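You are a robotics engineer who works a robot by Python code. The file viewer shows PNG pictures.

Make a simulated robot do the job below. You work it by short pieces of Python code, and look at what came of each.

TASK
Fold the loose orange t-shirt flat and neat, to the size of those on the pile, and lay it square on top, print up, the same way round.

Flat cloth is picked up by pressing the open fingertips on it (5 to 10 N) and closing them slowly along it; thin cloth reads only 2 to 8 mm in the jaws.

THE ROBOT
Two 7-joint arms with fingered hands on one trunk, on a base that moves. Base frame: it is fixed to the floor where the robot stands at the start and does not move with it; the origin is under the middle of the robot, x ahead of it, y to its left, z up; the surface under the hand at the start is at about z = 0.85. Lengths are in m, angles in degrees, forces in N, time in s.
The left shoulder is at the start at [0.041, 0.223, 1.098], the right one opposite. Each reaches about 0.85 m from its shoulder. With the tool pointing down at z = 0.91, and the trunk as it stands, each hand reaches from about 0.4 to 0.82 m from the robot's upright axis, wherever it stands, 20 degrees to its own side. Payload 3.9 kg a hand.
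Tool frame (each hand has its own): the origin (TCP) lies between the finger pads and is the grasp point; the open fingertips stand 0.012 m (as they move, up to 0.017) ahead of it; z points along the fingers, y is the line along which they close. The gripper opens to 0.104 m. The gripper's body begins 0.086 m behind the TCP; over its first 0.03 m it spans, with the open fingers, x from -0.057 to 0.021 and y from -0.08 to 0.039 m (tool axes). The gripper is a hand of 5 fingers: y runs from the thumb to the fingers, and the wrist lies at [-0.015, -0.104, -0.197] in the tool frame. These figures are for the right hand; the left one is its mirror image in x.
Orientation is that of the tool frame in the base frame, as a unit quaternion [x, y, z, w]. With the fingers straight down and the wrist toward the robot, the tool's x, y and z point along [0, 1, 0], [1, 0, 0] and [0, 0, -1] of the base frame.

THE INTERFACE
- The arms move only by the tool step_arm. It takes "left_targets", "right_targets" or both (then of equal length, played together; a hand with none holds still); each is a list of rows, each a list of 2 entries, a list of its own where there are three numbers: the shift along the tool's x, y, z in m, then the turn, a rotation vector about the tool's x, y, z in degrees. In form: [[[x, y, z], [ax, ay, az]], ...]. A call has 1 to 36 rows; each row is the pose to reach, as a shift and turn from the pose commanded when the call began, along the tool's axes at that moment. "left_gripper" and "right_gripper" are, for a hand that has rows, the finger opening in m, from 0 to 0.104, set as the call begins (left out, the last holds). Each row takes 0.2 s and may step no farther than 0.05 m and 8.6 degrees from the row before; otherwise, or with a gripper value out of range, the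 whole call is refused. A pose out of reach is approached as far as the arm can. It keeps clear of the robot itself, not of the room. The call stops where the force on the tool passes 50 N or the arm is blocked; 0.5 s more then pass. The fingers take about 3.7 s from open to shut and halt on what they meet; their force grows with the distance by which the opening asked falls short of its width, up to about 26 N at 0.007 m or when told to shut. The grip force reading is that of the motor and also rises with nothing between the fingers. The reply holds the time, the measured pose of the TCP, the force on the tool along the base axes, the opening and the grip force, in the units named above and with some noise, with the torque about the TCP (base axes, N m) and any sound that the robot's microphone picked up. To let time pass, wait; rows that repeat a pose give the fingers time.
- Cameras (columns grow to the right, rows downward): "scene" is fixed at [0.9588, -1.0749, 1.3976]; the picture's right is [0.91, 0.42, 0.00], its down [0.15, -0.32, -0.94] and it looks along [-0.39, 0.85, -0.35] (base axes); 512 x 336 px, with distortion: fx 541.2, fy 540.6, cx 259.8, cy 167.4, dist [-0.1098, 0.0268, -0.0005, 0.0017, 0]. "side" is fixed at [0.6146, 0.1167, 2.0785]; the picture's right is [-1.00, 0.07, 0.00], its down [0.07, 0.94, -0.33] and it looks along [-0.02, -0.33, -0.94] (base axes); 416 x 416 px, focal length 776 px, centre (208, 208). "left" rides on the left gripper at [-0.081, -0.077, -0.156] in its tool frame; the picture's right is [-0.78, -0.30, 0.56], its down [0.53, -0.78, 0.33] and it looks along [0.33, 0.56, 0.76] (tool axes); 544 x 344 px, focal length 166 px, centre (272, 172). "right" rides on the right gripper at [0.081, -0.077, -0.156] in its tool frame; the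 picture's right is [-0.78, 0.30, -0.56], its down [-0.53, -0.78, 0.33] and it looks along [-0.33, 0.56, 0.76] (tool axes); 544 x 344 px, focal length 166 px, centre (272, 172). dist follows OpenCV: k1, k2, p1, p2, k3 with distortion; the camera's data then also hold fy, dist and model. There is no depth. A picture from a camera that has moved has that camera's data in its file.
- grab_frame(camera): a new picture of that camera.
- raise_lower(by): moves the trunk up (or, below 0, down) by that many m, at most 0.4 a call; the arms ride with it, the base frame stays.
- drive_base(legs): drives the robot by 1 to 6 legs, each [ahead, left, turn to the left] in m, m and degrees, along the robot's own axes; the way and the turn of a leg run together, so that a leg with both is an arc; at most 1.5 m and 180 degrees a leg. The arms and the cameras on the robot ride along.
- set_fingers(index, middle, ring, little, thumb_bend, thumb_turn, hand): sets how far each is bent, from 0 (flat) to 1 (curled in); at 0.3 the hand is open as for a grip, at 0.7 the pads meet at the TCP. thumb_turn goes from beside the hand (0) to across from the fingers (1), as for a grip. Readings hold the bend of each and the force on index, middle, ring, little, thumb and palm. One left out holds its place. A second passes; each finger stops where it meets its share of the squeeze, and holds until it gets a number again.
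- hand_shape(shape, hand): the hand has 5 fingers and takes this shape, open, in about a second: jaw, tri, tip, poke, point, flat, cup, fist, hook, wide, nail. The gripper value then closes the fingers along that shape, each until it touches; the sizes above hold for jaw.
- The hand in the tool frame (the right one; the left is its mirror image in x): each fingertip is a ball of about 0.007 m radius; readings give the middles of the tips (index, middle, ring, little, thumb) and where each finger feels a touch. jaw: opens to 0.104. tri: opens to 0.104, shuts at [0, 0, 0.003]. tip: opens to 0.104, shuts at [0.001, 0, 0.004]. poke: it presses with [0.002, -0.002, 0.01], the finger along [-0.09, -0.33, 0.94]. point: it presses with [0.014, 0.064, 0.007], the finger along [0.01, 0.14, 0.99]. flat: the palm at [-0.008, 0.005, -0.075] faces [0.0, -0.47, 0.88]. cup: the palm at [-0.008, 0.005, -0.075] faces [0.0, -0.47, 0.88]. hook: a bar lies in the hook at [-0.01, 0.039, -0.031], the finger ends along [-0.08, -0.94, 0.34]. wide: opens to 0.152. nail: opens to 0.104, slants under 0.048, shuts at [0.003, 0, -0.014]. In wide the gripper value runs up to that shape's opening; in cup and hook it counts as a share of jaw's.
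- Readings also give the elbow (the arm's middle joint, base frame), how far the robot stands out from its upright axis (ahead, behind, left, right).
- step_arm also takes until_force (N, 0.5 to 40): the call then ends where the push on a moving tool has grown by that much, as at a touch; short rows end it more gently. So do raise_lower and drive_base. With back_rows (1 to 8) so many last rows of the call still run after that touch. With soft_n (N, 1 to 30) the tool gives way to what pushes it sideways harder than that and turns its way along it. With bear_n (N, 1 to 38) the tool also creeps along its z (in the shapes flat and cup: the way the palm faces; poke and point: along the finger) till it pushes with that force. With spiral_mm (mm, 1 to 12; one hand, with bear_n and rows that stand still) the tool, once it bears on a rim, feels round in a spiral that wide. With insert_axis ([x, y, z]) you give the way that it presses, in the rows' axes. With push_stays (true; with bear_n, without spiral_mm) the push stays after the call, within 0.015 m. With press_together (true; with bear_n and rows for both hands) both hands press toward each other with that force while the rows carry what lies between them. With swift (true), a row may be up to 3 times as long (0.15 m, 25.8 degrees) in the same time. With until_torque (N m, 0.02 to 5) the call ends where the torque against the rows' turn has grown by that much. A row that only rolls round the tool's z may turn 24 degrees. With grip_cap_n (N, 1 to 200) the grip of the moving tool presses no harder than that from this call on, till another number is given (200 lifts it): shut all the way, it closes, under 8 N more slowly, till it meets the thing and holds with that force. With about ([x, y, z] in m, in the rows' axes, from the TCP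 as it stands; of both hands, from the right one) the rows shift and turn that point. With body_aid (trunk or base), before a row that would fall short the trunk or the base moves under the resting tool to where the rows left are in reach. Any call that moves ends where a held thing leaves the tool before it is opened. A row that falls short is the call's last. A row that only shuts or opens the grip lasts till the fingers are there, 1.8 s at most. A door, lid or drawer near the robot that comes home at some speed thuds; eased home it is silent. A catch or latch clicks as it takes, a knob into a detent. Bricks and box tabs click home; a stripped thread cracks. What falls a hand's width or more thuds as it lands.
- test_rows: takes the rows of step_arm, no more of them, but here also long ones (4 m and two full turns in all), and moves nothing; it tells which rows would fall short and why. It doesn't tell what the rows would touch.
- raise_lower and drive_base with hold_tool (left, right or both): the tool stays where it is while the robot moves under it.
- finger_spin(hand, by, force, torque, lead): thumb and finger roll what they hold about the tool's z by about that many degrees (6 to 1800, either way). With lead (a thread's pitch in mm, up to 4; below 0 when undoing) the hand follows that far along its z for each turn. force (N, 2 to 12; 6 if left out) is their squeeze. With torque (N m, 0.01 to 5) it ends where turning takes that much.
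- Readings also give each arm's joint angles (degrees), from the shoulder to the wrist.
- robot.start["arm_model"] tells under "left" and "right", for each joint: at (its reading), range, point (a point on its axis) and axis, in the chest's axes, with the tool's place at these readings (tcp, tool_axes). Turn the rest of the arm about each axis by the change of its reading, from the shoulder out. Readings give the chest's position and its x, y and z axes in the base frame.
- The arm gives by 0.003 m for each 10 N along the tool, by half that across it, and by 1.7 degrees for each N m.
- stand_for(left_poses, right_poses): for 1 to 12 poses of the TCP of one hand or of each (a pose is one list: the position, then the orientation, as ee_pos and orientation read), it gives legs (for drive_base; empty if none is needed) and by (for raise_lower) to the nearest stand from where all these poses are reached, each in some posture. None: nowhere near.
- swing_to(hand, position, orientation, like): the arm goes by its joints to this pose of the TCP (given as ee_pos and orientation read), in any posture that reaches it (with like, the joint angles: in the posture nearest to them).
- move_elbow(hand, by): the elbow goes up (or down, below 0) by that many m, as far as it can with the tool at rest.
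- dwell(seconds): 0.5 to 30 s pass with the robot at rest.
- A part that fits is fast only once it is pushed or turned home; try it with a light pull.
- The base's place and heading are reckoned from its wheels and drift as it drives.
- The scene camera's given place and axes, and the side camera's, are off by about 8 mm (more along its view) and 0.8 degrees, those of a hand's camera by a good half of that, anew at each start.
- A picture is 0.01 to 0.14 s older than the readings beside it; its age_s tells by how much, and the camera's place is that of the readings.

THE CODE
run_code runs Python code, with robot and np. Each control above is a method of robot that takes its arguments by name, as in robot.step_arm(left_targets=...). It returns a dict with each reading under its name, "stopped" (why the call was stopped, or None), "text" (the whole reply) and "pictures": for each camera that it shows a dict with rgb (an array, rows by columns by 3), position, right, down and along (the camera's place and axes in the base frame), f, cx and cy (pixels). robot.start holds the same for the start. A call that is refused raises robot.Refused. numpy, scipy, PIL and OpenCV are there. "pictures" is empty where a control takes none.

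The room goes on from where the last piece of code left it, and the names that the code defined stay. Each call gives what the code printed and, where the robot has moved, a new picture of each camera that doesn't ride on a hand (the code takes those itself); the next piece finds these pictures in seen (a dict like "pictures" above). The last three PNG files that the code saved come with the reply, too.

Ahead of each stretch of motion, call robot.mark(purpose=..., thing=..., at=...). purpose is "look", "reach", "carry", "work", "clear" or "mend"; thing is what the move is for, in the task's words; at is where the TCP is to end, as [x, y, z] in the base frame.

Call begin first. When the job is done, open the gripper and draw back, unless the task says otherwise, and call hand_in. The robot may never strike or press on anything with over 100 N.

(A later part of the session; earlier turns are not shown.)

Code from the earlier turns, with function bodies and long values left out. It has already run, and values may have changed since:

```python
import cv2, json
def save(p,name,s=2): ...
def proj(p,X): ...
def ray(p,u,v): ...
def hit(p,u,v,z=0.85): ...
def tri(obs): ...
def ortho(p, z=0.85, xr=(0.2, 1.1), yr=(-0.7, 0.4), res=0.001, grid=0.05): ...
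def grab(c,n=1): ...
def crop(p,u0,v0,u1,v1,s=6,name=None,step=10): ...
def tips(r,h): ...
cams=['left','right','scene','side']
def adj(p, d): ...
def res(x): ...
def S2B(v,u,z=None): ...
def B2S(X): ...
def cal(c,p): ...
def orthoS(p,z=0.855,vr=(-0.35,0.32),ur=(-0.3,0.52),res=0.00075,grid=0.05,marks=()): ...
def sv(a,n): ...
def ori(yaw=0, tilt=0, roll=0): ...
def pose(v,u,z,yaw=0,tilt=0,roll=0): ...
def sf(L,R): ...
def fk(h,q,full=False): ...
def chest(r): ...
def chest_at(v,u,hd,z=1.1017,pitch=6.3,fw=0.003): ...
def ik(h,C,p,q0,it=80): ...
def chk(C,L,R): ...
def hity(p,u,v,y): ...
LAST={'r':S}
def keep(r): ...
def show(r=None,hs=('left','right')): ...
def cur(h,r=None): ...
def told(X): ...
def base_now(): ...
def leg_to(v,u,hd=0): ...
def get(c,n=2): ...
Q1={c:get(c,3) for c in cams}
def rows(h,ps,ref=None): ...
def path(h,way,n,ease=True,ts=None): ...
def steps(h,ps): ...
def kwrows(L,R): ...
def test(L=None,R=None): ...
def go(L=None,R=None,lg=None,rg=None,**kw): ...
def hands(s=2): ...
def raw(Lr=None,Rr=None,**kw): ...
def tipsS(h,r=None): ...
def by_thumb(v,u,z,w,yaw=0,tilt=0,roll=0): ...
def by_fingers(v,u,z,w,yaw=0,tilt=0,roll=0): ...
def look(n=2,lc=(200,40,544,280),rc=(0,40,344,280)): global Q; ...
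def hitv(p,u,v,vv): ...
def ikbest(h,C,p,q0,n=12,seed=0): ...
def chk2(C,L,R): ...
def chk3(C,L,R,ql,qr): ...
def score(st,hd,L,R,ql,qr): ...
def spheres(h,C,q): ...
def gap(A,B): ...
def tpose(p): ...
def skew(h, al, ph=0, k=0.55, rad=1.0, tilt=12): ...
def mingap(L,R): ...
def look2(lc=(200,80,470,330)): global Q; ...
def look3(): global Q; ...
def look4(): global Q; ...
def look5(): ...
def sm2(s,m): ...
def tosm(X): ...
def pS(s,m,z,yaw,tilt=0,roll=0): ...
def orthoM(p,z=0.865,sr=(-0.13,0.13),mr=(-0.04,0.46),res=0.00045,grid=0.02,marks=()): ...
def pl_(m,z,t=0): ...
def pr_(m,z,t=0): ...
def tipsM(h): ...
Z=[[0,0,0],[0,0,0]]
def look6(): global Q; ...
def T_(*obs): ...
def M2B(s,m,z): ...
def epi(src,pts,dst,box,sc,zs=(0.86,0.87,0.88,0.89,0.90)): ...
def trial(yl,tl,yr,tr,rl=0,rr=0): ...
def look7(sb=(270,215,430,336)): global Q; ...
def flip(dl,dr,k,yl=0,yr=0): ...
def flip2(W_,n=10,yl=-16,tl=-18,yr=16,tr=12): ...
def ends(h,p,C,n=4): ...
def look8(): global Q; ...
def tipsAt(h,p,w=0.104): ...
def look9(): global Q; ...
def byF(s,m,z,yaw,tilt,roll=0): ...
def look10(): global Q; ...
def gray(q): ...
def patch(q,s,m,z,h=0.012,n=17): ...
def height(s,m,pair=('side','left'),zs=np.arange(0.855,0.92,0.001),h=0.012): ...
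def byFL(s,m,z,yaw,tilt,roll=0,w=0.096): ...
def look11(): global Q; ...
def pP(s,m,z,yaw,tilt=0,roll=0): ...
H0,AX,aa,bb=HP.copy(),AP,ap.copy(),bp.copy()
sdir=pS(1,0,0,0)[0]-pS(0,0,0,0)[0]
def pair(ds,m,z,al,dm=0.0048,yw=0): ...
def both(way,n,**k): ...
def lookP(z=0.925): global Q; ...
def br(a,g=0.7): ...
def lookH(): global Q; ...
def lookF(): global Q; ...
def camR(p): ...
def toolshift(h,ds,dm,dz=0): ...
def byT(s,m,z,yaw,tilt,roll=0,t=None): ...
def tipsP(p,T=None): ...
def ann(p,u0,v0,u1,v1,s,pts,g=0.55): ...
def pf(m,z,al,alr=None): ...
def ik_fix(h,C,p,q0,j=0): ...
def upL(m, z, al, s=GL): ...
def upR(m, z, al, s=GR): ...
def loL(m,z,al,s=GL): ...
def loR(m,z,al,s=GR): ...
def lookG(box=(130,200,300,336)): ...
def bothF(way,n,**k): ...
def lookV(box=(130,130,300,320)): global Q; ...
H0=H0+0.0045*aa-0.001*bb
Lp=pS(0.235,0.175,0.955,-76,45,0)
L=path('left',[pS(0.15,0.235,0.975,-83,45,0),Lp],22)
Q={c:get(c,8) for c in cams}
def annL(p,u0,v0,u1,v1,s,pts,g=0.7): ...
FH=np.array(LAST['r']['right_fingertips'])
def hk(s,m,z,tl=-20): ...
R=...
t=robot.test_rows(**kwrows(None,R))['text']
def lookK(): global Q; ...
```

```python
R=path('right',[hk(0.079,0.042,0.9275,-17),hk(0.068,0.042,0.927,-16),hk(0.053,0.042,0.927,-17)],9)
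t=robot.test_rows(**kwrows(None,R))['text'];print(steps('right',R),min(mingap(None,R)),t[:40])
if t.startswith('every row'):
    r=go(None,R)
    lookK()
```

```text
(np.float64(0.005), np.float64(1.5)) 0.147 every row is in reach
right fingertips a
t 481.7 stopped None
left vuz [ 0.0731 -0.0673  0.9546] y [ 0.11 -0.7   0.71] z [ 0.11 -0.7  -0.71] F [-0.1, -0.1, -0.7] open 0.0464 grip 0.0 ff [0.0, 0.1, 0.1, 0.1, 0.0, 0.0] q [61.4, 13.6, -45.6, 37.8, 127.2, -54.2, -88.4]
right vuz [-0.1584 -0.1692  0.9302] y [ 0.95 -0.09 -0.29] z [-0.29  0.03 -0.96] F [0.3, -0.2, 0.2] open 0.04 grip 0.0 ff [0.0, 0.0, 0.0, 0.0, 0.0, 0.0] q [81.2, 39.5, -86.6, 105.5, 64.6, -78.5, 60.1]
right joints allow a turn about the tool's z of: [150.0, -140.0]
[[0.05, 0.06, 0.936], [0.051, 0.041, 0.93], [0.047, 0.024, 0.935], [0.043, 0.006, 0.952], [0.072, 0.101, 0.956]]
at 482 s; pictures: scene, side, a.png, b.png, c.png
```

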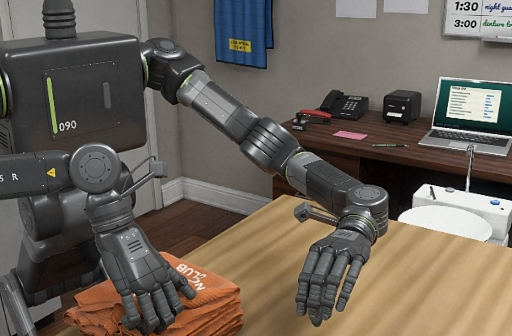

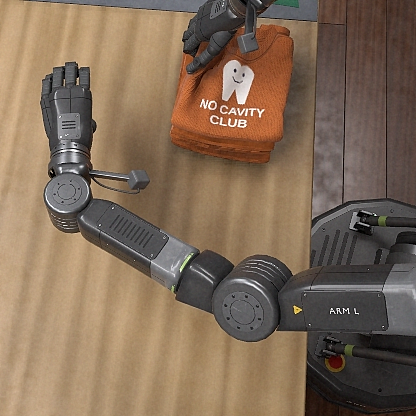

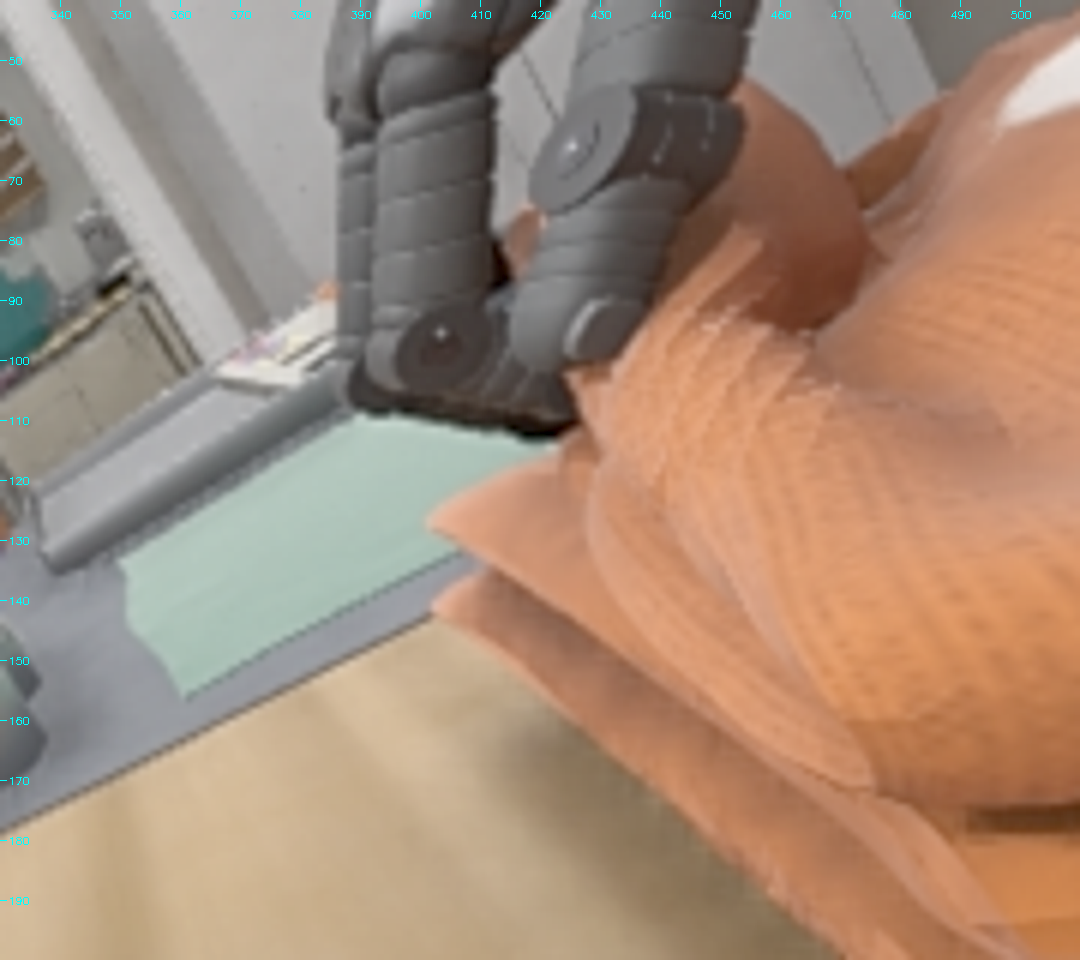

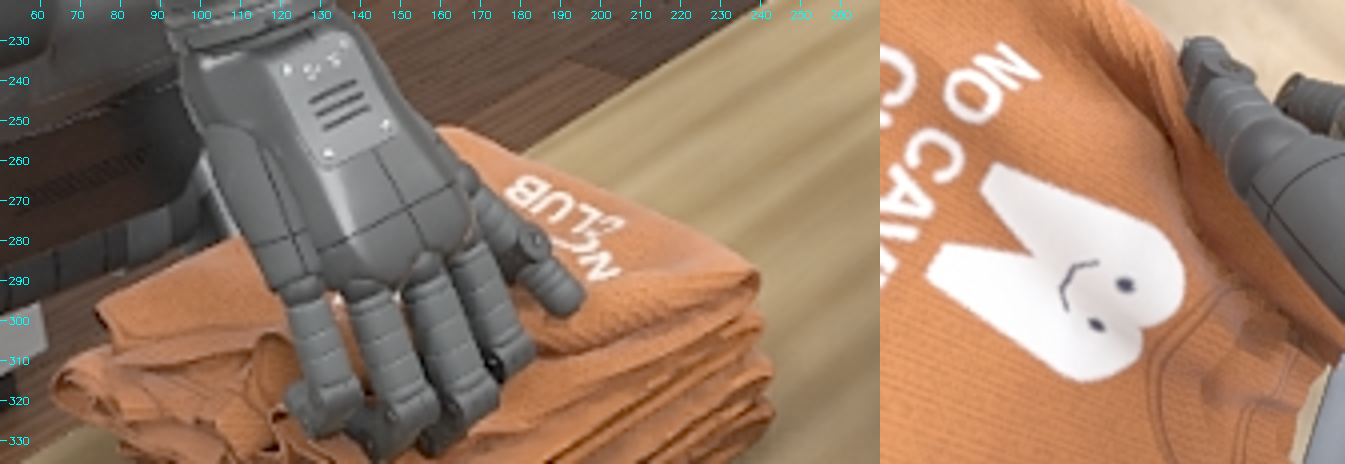

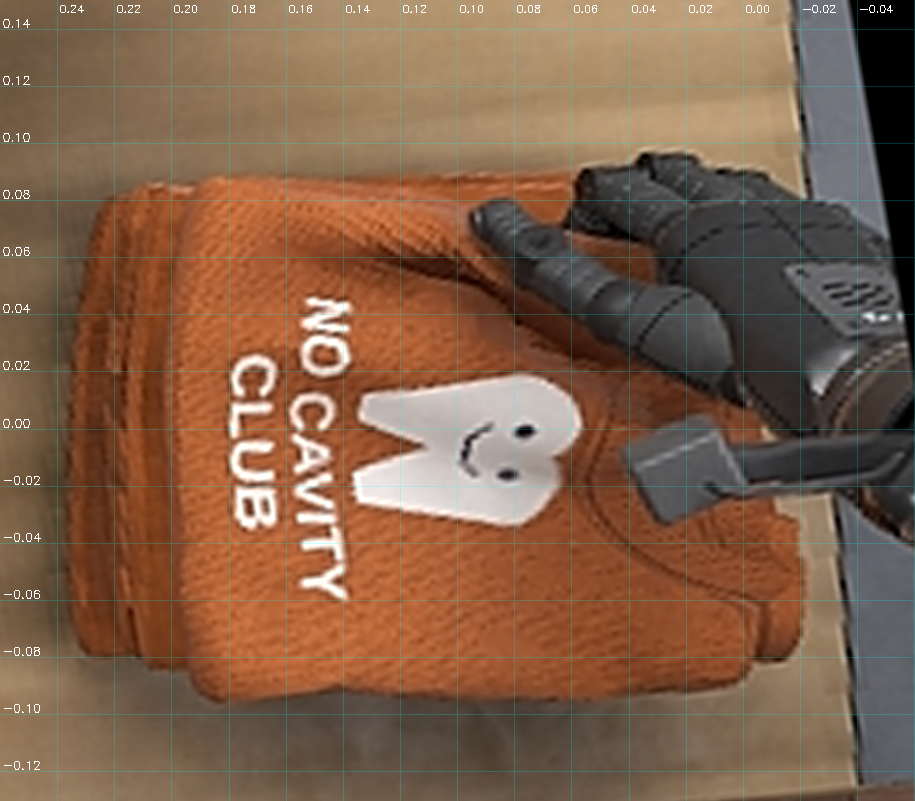

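```python
robot.mark(purpose='mend',thing='far shoulder of the orange t-shirt',at=list(map(float,hk(0.135,0.042,0.96)[0])))
R=path('right',[hk(0.065,0.042,0.9255,-17),hk(0.085,0.042,0.925,-18),hk(0.115,0.042,0.929,-19),hk(0.14,0.042,0.96,-20)],14)
t=robot.test_rows(**kwrows(None,R))['text'];print(steps('right',R),min(mingap(None,R)),t[:40])
if t.startswith('every row'):
    r=go(None,R)
    lookK()
```

```text
(np.float64(0.01), np.float64(0.4)) 0.105 every row is in reach
right fingertips a
t 484.9 stopped None
left vuz [ 0.0733 -0.0671  0.9545] y [ 0.11 -0.7   0.71] z [ 0.11 -0.7  -0.71] F [-0.1, -0.2, -0.7] open 0.0464 grip 0.1 ff [0.1, 0.1, 0.0, 0.1, 0.0, 0.1] q [61.4, 13.7, -45.6, 38.0, 127.2, -54.1, -88.3]
right vuz [-0.0713 -0.1763  0.9635] y [ 0.94 -0.08 -0.34] z [-0.34  0.03 -0.94] F [-0.2, -0.2, 0.1] open 0.04 grip 0.0 ff [0.0, 0.0, 0.0, 0.1, 0.0, 0.0] q [86.0, 27.8, -84.5, 79.8, 72.9, -79.8, 44.8]
right joints allow a turn about the tool's z of: [100.0, -90.0]
[[0.138, 0.06, 0.967], [0.139, 0.041, 0.961], [0.134, 0.024, 0.967], [0.132, 0.006, 0.984], [0.16, 0.102, 0.986]]
at 485 s; pictures: scene, side, a.png, b.png, c.png
```

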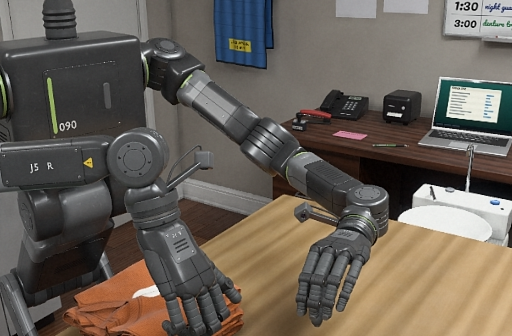

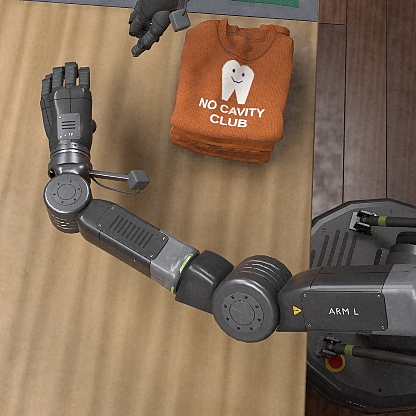

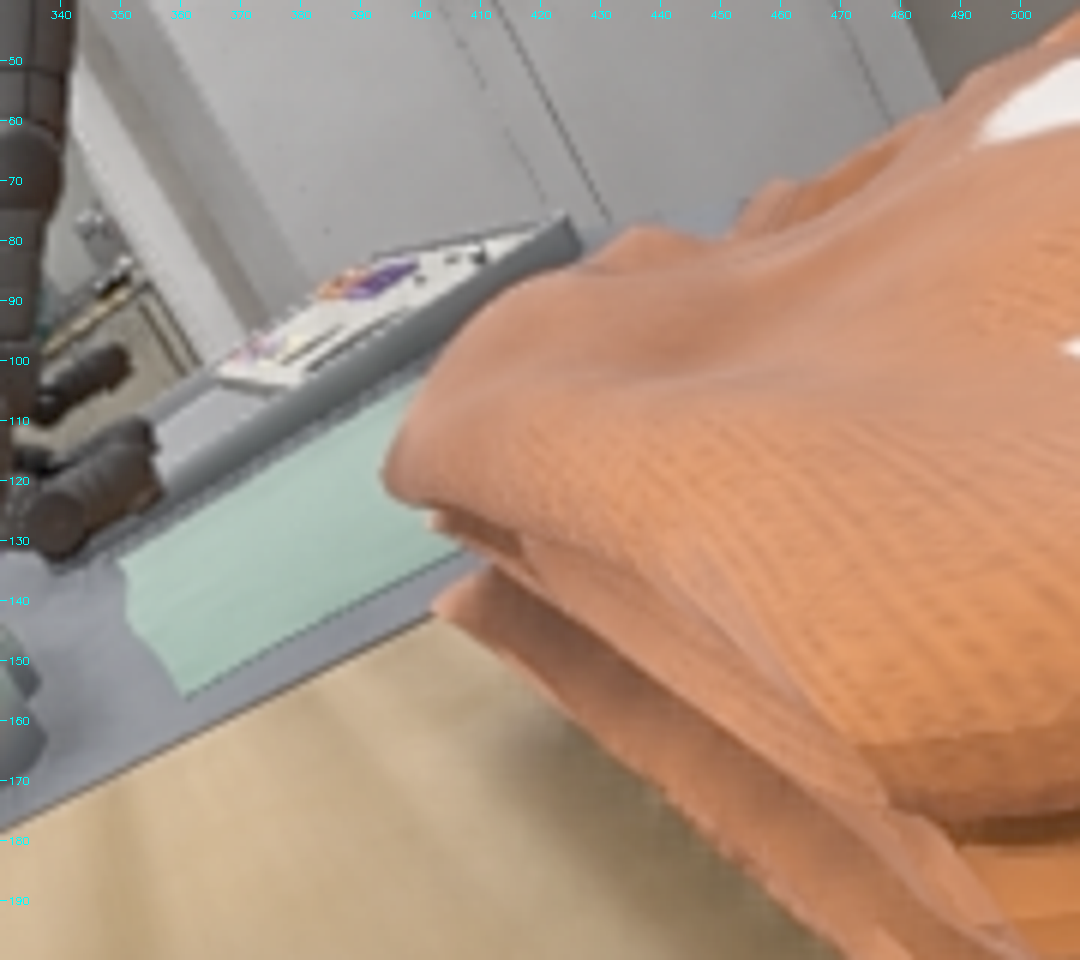

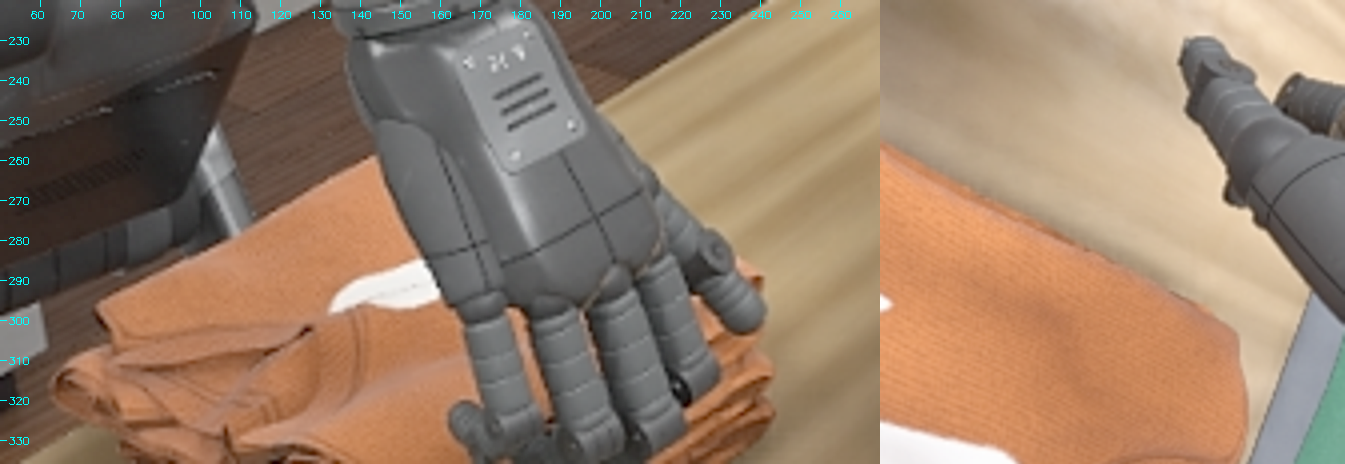

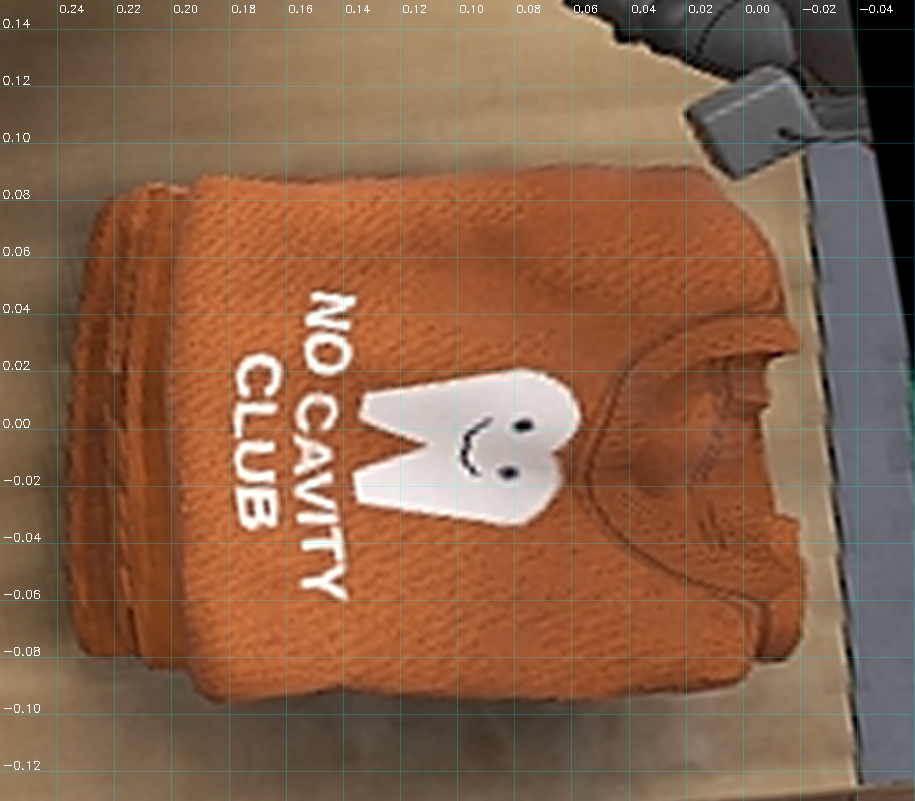

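```python
Q={c:get(c,10) for c in cams}
sv(br(crop(Q['right'],120,130,300,330,5,step=10)),'a.png')
sv(br(crop(Q['scene'],55,270,175,336,9,step=10)),'b.png')
sv(annL(Q['left'],380,10,544,190,6,[(0.07,0.02,z) for z in(0.92,0.93,0.94,0.95,0.96)]+[(0.0,0.07,z) for z in(0.93,0.94,0.95,0.96)]),'c.png')
zs=np.arange(0.915,0.965,0.001)
for m in(0.165,0.14,0.12,0.095,0.075,0.05,0.02,0.0):
    print(m,[height(s,m,pair=('side','right'),zs=zs,h=0.01) for s in(0.04,0.02,0.0,-0.02,-0.04,-0.06)])
```

```text
0.165 [(0.935, 0.49), (0.931, 0.68), (0.927, 0.78), (0.928, 0.72), (0.93, 0.88), (0.93, 0.54)]
0.14 [(0.93, 0.78), (0.931, 0.55), (0.926, 0.72), (0.923, 0.84), (0.928, 0.84), (0.931, 0.9)]
0.12 [(0.923, 0.57), (0.933, 0.94), (0.925, 0.91), (0.922, 0.94), (0.964, 0.27), (0.932, 0.21)]
0.095 [(0.947, 0.8), (0.937, 0.99), (0.928, 0.73), (0.924, 0.8), (0.924, 0.93), (0.941, 0.3)]
0.075 [(0.934, 0.84), (0.938, 0.99), (0.964, 0.87), (0.924, 0.89), (0.924, 0.97), (0.937, 0.3)]
0.05 [(0.929, 0.57), (0.932, 0.8), (0.939, 0.76), (0.925, 0.71), (0.923, 0.86), (0.935, 0.09)]
0.02 [(0.927, 0.83), (0.927, 0.9), (0.932, 0.83), (0.924, 0.45), (0.924, 0.64), (0.936, 0.0)]
0.0 [(0.932, 0.82), (0.927, 0.76), (0.927, 0.91), (0.944, 0.66), (0.925, 0.51), (0.926, 0.09)]
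at 485 s; pictures: a.png, b.png, c.png
```

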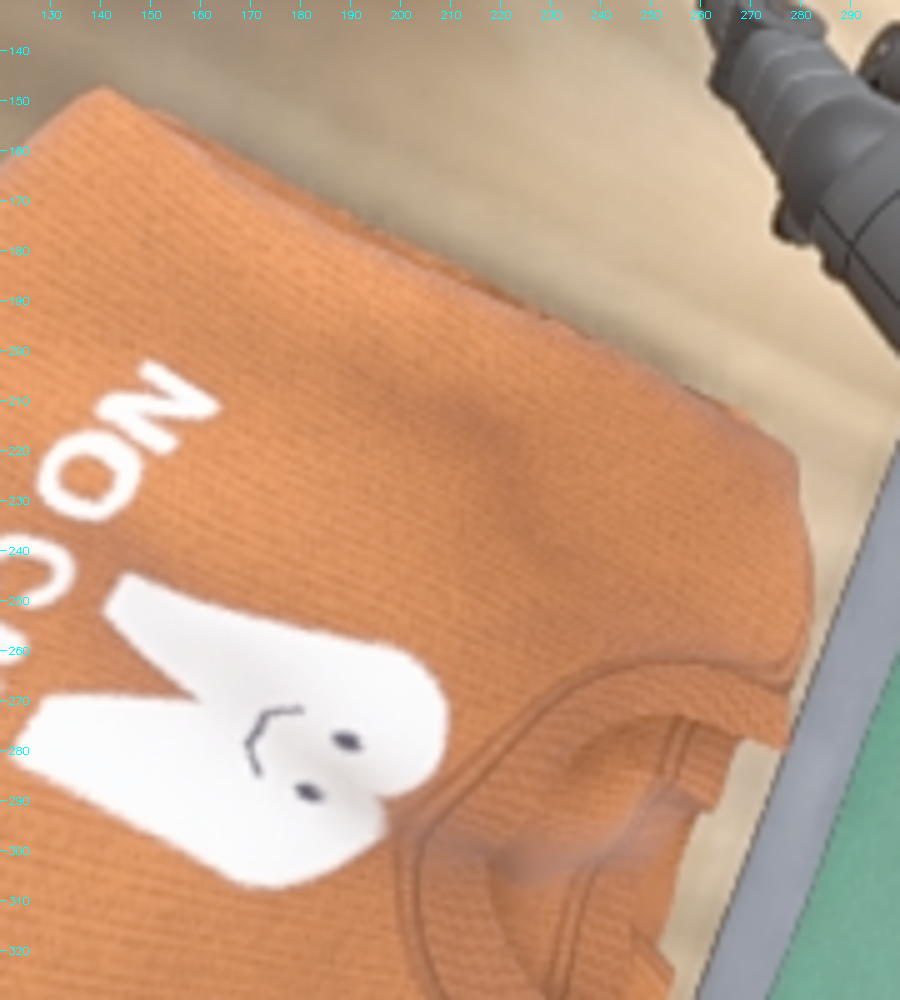

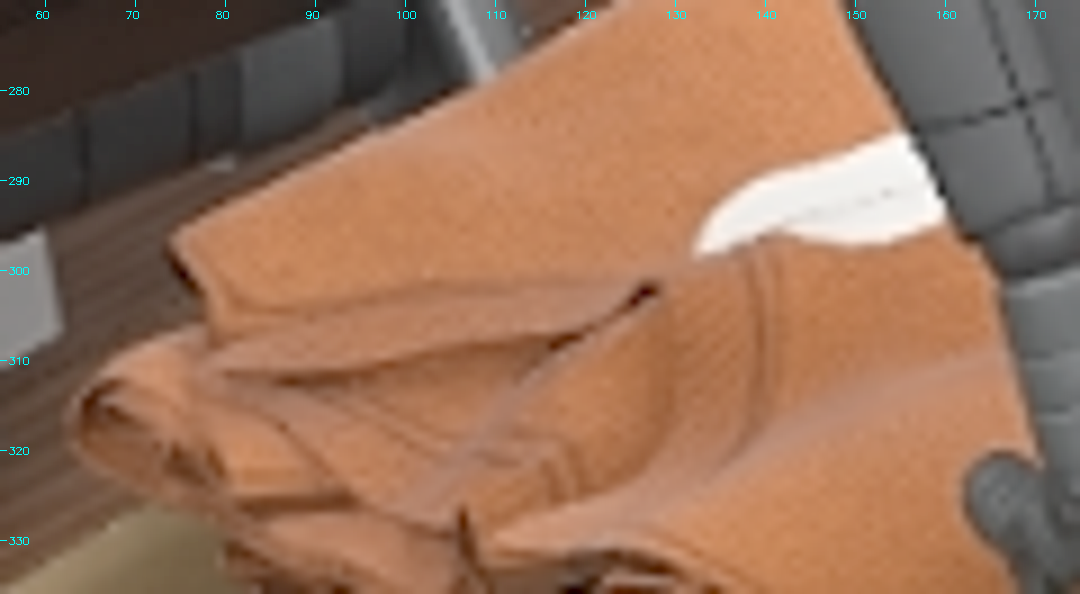

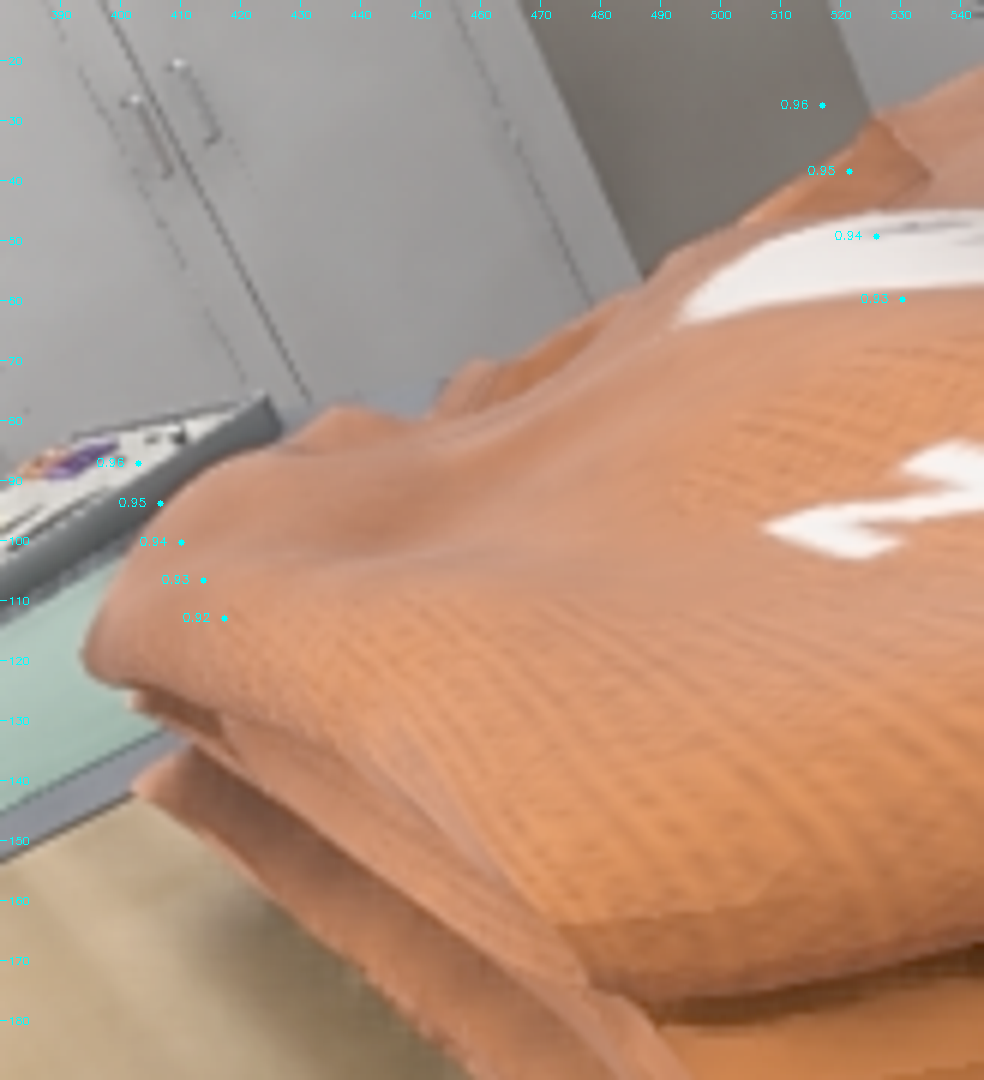

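```python
FF=np.array([[0.0119,0.0933,-0.0204],[-0.01,0.1018,-0.015],[-0.032,0.094,-0.0199],[-0.053,0.0738,-0.0334],[0.0476,0.0526,-0.0461]])
def fl(s,m,z,tl=20): return byT(s,m,z,0,tl,0,t=FF[1])
Pp=fl(0.083,0.028,0.934);print(tipsP(Pp,FF),tosm(Pp[0]))
r0=LAST['r']
R=path('right',[fl(0.15,0.03,0.985,0),fl(0.095,0.028,0.985,17),fl(0.083,0.028,0.96),Pp],18)
t=robot.test_rows(**kwrows(None,R))['text'];print(steps('right',R),min(mingap(None,R)),t[:300])
print([(round(float(min(k[2] for k in tipsP(p,FF))),3),tipsP(p,FF)[1][0]) for p in [cur('right')]+R])
C=chest(LAST['r']);qr=LAST['r']['right_joint angles']
for p in R[::4]+[R[-1]]:
    b=ik('right',C,p,qr,20);qr=b[0];print(np.round(qr),np.round(B2S(b[4]),2))
```

```text
[[0.073, 0.05, 0.936], [0.083, 0.028, 0.934], [0.074, 0.006, 0.936], [0.05, -0.015, 0.942], [0.026, 0.086, 0.946]] [-0.0075  0.038   0.8851]
(np.float64(0.013), np.float64(3.9)) 0.111 every row is in reach
right fingertips at the last pose, as now bent (base frame): [[0.511, -0.55, 0.912], [0.51, -0.569, 0.908], [0.499, -0.585, 0.91], [0.481, -0.6, 0.921], [0.525, -0.511, 0.941]]
[(0.943, 0.201), (0.948, 0.196), (0.954, 0.19), (0.961, 0.183), (0.968, 0.174), (0.975, 0.165), (0.982, 0.155), (0.988, 0.144), (0.99, 0.132), (0.99, 0.119), (0.988, 0.107), (0.986, 0.097), (0.98, 0.091), (0.971, 0.086), (0.962, 0.083), (0.954, 0.083), (0.946, 0.083), (0.939, 0.083), (0.934, 0.083)]
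[ 86.  30. -85.  83.  72. -79.  47.] [-0.36 -0.37  1.18]
[ 85.  40. -86. 104.  59. -74.  60.] [-0.4  -0.41  1.17]
[ 79.  50. -89. 124.  35. -71.  75.] [-0.45 -0.44  1.16]
[ 69.  53. -93. 131.  10. -71.  85.] [-0.48 -0.45  1.12]
[ 63.  52. -94. 128.   2. -69.  88.] [-0.48 -0.45  1.1 ]
[ 62.  52. -93. 127.   1. -69.  88.] [-0.48 -0.44  1.09]
at 485 s; pictures: scene, side
```

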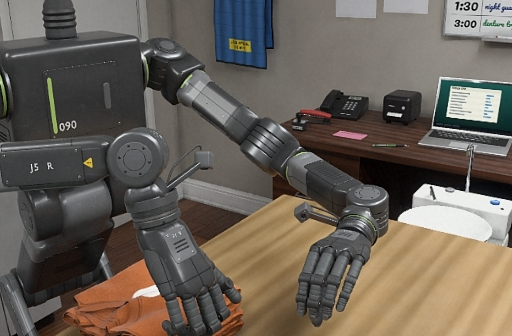

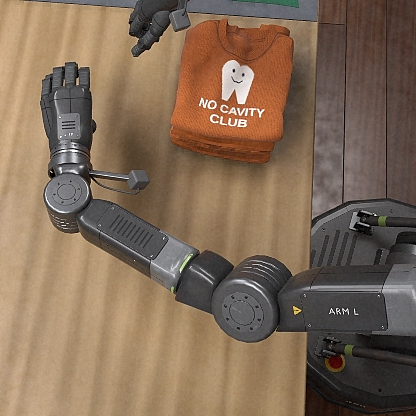

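```python
Pp=fl(0.083,0.028,0.936,18)
robot.mark(purpose='work',thing='collar end of the orange t-shirt',at=list(map(float,Pp[0])))
r=keep(robot.hand_shape(shape='flat',hand='right'))
R=path('right',[fl(0.15,0.03,0.985,0),fl(0.095,0.028,0.985,15),fl(0.083,0.028,0.96,18),Pp],18)
t=robot.test_rows(**kwrows(None,R))['text'];print(steps('right',R),t[:40])
if t.startswith('every row'):
    r=go(None,R)
    print(np.round(tipsM('right'),3).tolist())
    if r['stopped'] is None and r['right_force'][2]<7:
        r=raw(None,[Z]*8,bear_n=7)
    lookK()
```

```text
(np.float64(0.013), np.float64(3.8)) every row is in reach
right fingertips a
t 490.0 stopped None
left vuz [ 0.0729 -0.0675  0.9546] y [ 0.11 -0.7   0.71] z [ 0.11 -0.7  -0.71] F [-0.1, -0.1, -0.7] open 0.0464 grip 0.1 ff [0.1, 0.0, 0.0, 0.1, 0.1, 0.0] q [61.5, 13.6, -45.6, 37.6, 127.2, -54.3, -88.4]
right vuz [-0.1825 -0.1823  0.891 ] y [ 0.95 -0.07  0.3 ] z [ 0.3  -0.03 -0.95] F [0.5, 1.3, -0.5] open 0.0 grip 0.0 ff [0.0, 0.1, 0.0, 0.1, 0.0, 0.0] q [65.2, 52.2, -94.3, 128.3, 6.1, -69.2, 86.1]
right joints allow a turn about the tool's z of: [90.0, -70.0]
[[0.074, 0.049, 0.943], [0.085, 0.027, 0.942], [0.077, 0.005, 0.944], [0.051, -0.017, 0.948], [0.03, 0.077, 0.953]]
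t 492.1 stopped None
left vuz [ 0.0728 -0.0673  0.9547] y [ 0.11 -0.7   0.71] z [ 0.11 -0.7  -0.71] F [0.0, -0.1, -0.7] open 0.0464 grip 0.1 ff [0.0, 0.1, 0.0, 0.0, 0.0, 0.0] q [61.6, 13.5, -45.6, 37.5, 127.3, -54.3, -88.5]
right vuz [-0.1856 -0.1813  0.8726] y [ 0.95 -0.08  0.31] z [ 0.31 -0.03 -0.95] F [1.2, 1.4, 2.4] open 0.096 grip 0.1 ff [0.1, 0.1, 0.0, 0.0, 0.0, 0.1] q [62.0, 51.7, -94.9, 126.9, 1.6, -68.6, 87.9]
[[0.07, 0.05, 0.927], [0.081, 0.028, 0.924], [0.073, 0.006, 0.927], [0.047, -0.017, 0.93], [0.026, 0.078, 0.936]]
at 492 s; pictures: scene, side, a.png, b.png, c.png
```

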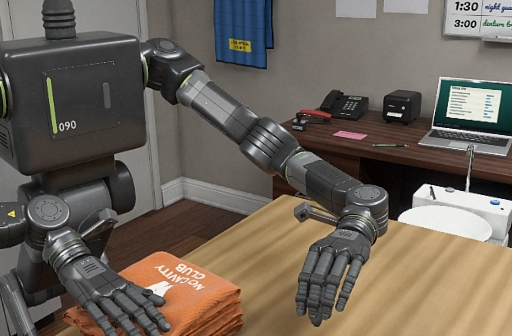

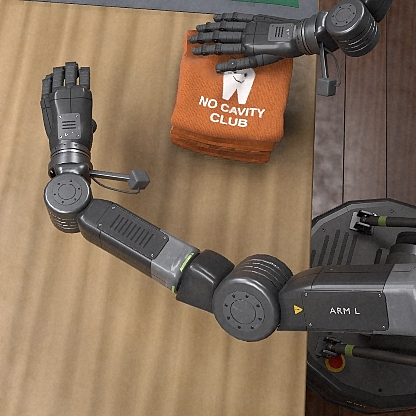

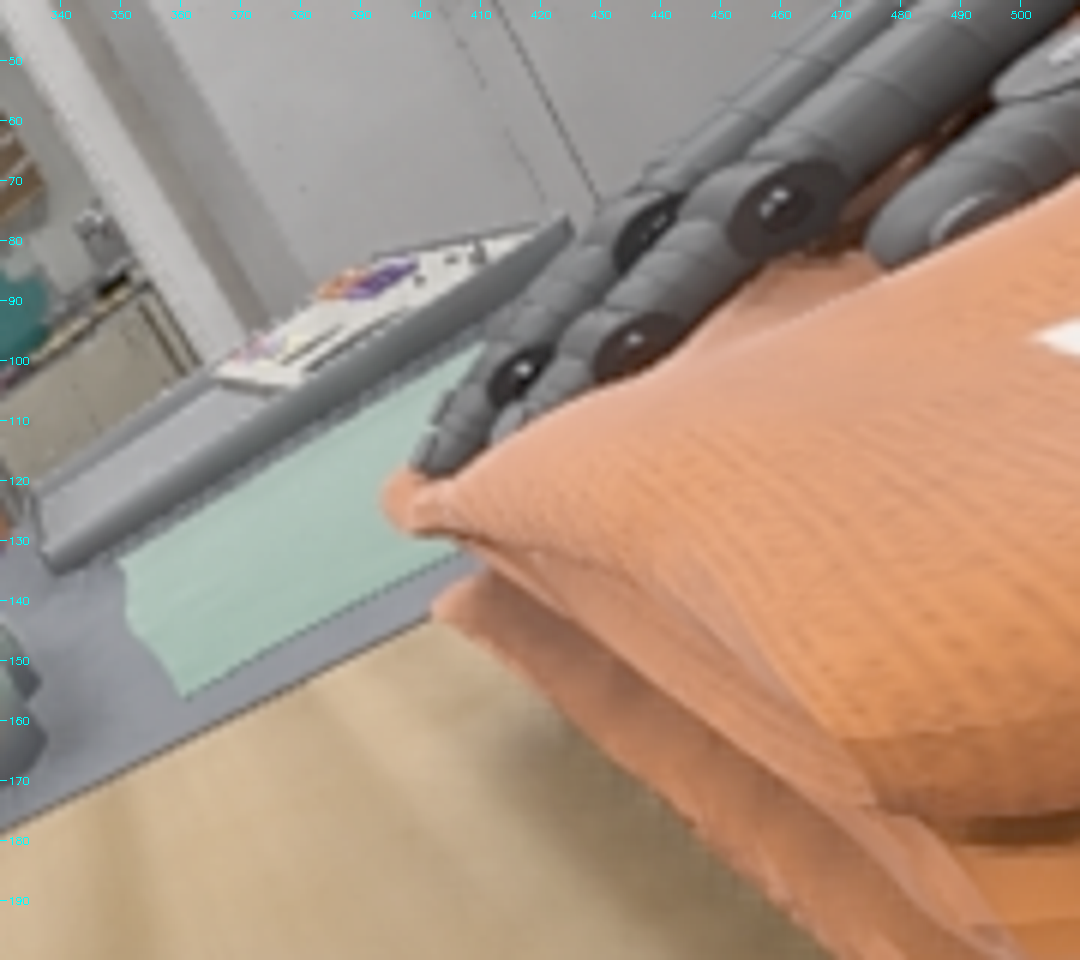

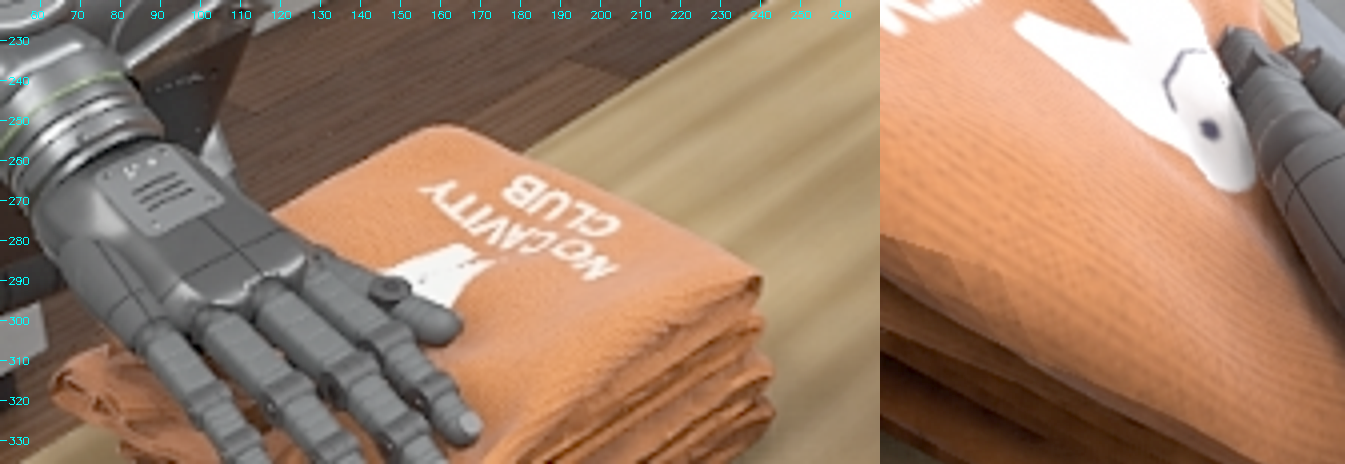

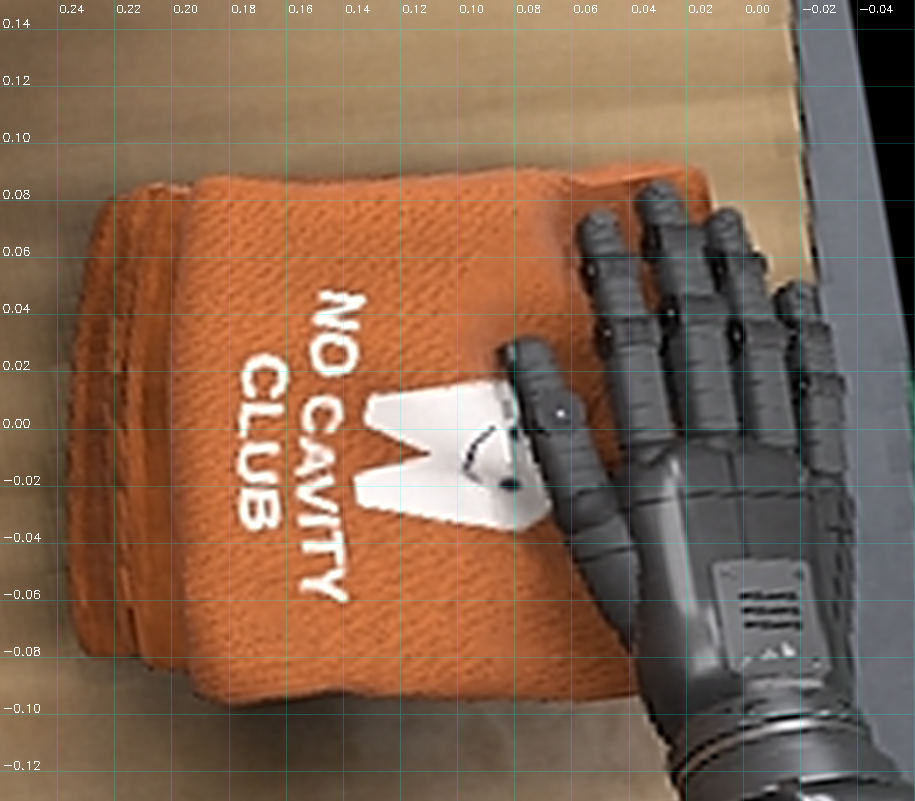

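```python
Rf=pS(-0.10,-0.09,1.09,25,5,0);Lf=pS(0.06,0.33,1.07,-55,15,0)
robot.mark(purpose='clear',thing='pile with the folded orange t-shirt',at=list(map(float,Rf[0])))
p0=cur('right')
R=path('right',[(p0[0]+np.array([0,0,0.035])+0.004*sdir,p0[1]),pS(-0.03,0.0,1.0,8,13,0),Rf],18)
L=path('left',[pS(0.16,0.27,1.01,-66,31,0),Lf],18)
t=robot.test_rows(**kwrows(L,R))['text'];print(steps('left',L),steps('right',R),min(mingap(L,R)),t[:200])
if t.startswith('every row'):
    r=go(L,R,lg=0.104)
    r=keep(robot.hand_shape(shape='jaw',hand='right'));show(r)
    Q={c:get(c,10) for c in cams}
    sv(br(crop(Q['scene'],50,235,260,336,5,step=10)),'a.png')
    sv(np.vstack([Q['left']['rgb'],Q['right']['rgb']]),'b.png')
    H0b=H0-0.0045*aa+0.001*bb;Hn=H0.copy();H0=H0b;ref=orthoM(Q1['side'],z=0.907,mr=(-0.06,0.26),sr=(-0.13,0.13),res=0.0005);H0=Hn
    sv(np.hstack([orthoM(Q['side'],z=0.928,mr=(-0.06,0.26),sr=(-0.13,0.13),res=0.0005),ref]),'c.png')
```

```text
(np.float64(0.018), np.float64(2.7)) (np.float64(0.02), np.float64(2.5)) 0.226 every row is in reach
left fingertips at the last pose, as now bent (base frame): [[0.627, -0.313, 1.074], [0.643, -0.307, 1.074], [0.659, -0.301, 1.078], [0.672, -0.294, 1.09], [0.612, -0.256, 1.059]
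t 497.2 stopped None
left vuz [-0.0875  0.1052  1.0693] y [ 0.48 -0.84  0.26] z [ 0.13 -0.22 -0.97] F [-0.1, -0.3, -0.6] open 0.0968 grip 0.2 ff [0.1, 0.0, 0.1, 0.1, 0.0, 0.0] q [84.5, 62.7, -75.3, 116.2, 84.7, -47.5, 8.0]
right vuz [-0.2828 -0.3012  1.0887] y [0.94 0.34 0.08] z [ 0.07  0.03 -1.  ] F [0.4, 0.9, -0.6] open 0.0 grip 0.0 ff [0.1, 0.1, 0.0, 0.0, 0.0, 0.0] q [94.8, 87.4, -76.6, 129.5, 93.3, -61.9, 11.7]
left joints allow a turn about the tool's z of: [180.0, -150.0]
right joints allow a turn about the tool's z of: [140.0, -190.0]
t 498.3 stopped None
left vuz [-0.0875  0.1053  1.0694] y [ 0.48 -0.84  0.26] z [ 0.13 -0.22 -0.97] F [-0.1, -0.3, -0.5] open 0.0968 grip 0.1 ff [0.1, 0.2, 0.1, 0.0, 0.0, 0.1] q [84.5, 62.7, -75.3, 116.2, 84.7, -47.5, 8.0]
right vuz [-0.2829 -0.3013  1.0888] y [0.94 0.34 0.08] z [ 0.07  0.03 -1.  ] F [0.5, 0.9, -0.4] open 0.0968 grip 0.1 ff [0.0, 0.0, 0.0, 0.1, 0.0, 0.1] q [94.8, 87.4, -76.6, 129.5, 93.3, -61.8, 11.7]
at 509 s; pictures: scene, side, a.png, b.png, c.png
```

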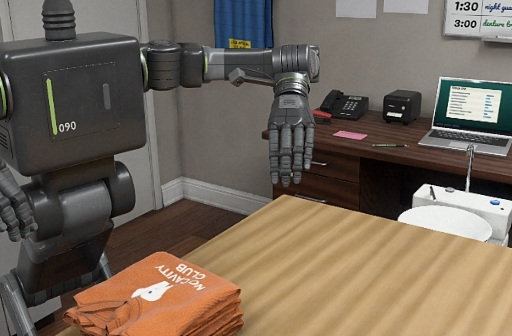

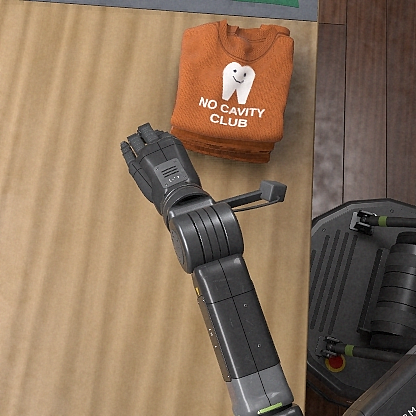

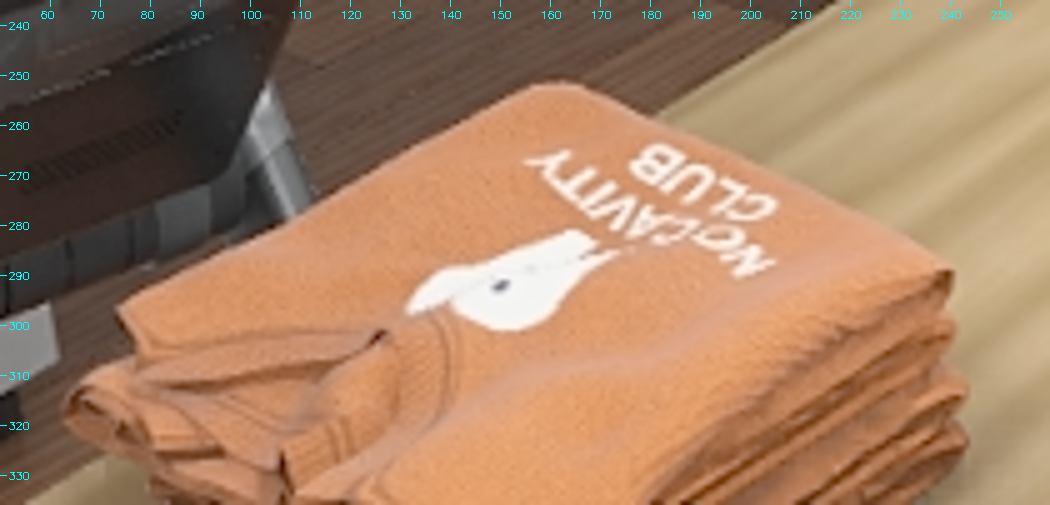

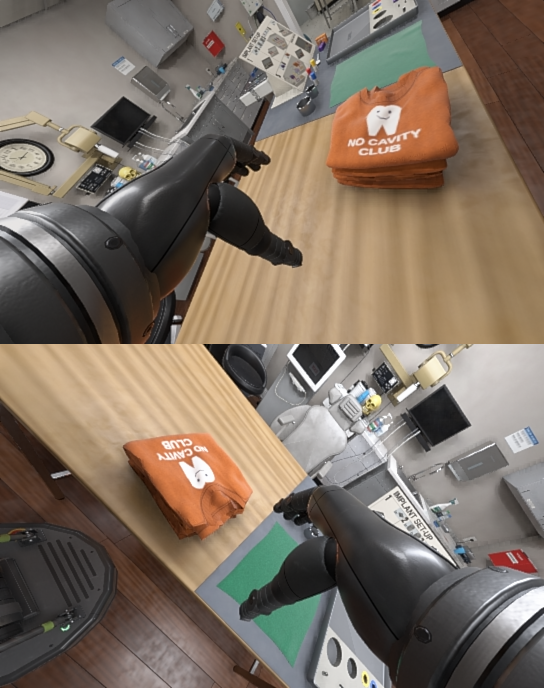

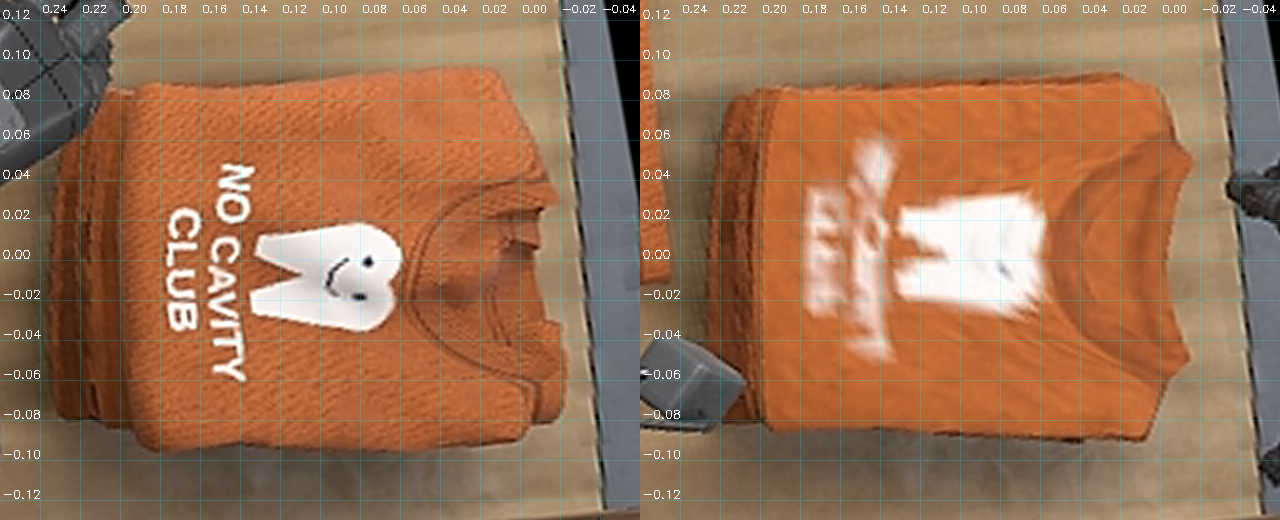

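```python
zs=np.arange(0.915,0.965,0.001)
for m in(0.165,0.14,0.12,0.095,0.075,0.05,0.02,0.0):
    print(m,[height(s,m,pair=('side','right'),zs=zs,h=0.01) for s in(0.06,0.04,0.02,0.0,-0.02,-0.04)])
sv(np.hstack([br(crop(Q['left'],315,55,470,200,4,step=0)),br(crop(Q['right'],110,75,265,220,4,step=0))]),'a.png')
```

```text
0.165 [(0.948, 0.45), (0.937, 0.46), (0.933, 0.5), (0.931, 0.5), (0.93, 0.53), (0.932, 0.66)]
0.14 [(0.944, 0.55), (0.936, 0.66), (0.937, 0.68), (0.929, 0.6), (0.926, 0.56), (0.932, 0.48)]
0.12 [(0.943, 0.41), (0.942, 0.29), (0.942, 0.76), (0.931, 0.9), (0.929, 0.87), (0.93, 0.76)]
0.095 [(0.939, 0.54), (0.939, 0.53), (0.945, 0.97), (0.916, 0.58), (0.93, 0.68), (0.932, 0.95)]
0.075 [(0.94, 0.8), (0.938, 0.62), (0.946, 0.85), (0.939, 0.64), (0.93, 0.61), (0.929, 0.85)]
0.05 [(0.943, 0.54), (0.939, 0.79), (0.936, 0.55), (0.939, 0.5), (0.946, 0.32), (0.922, 0.86)]
0.02 [(0.927, 0.6), (0.939, 0.84), (0.934, 0.79), (0.936, 0.73), (0.925, 0.66), (0.948, 0.33)]
0.0 [(0.93, 0.82), (0.916, 0.74), (0.915, 0.44), (0.919, 0.44), (0.918, 0.72), (0.938, 0.41)]
at 509 s; pictures: a.png
```

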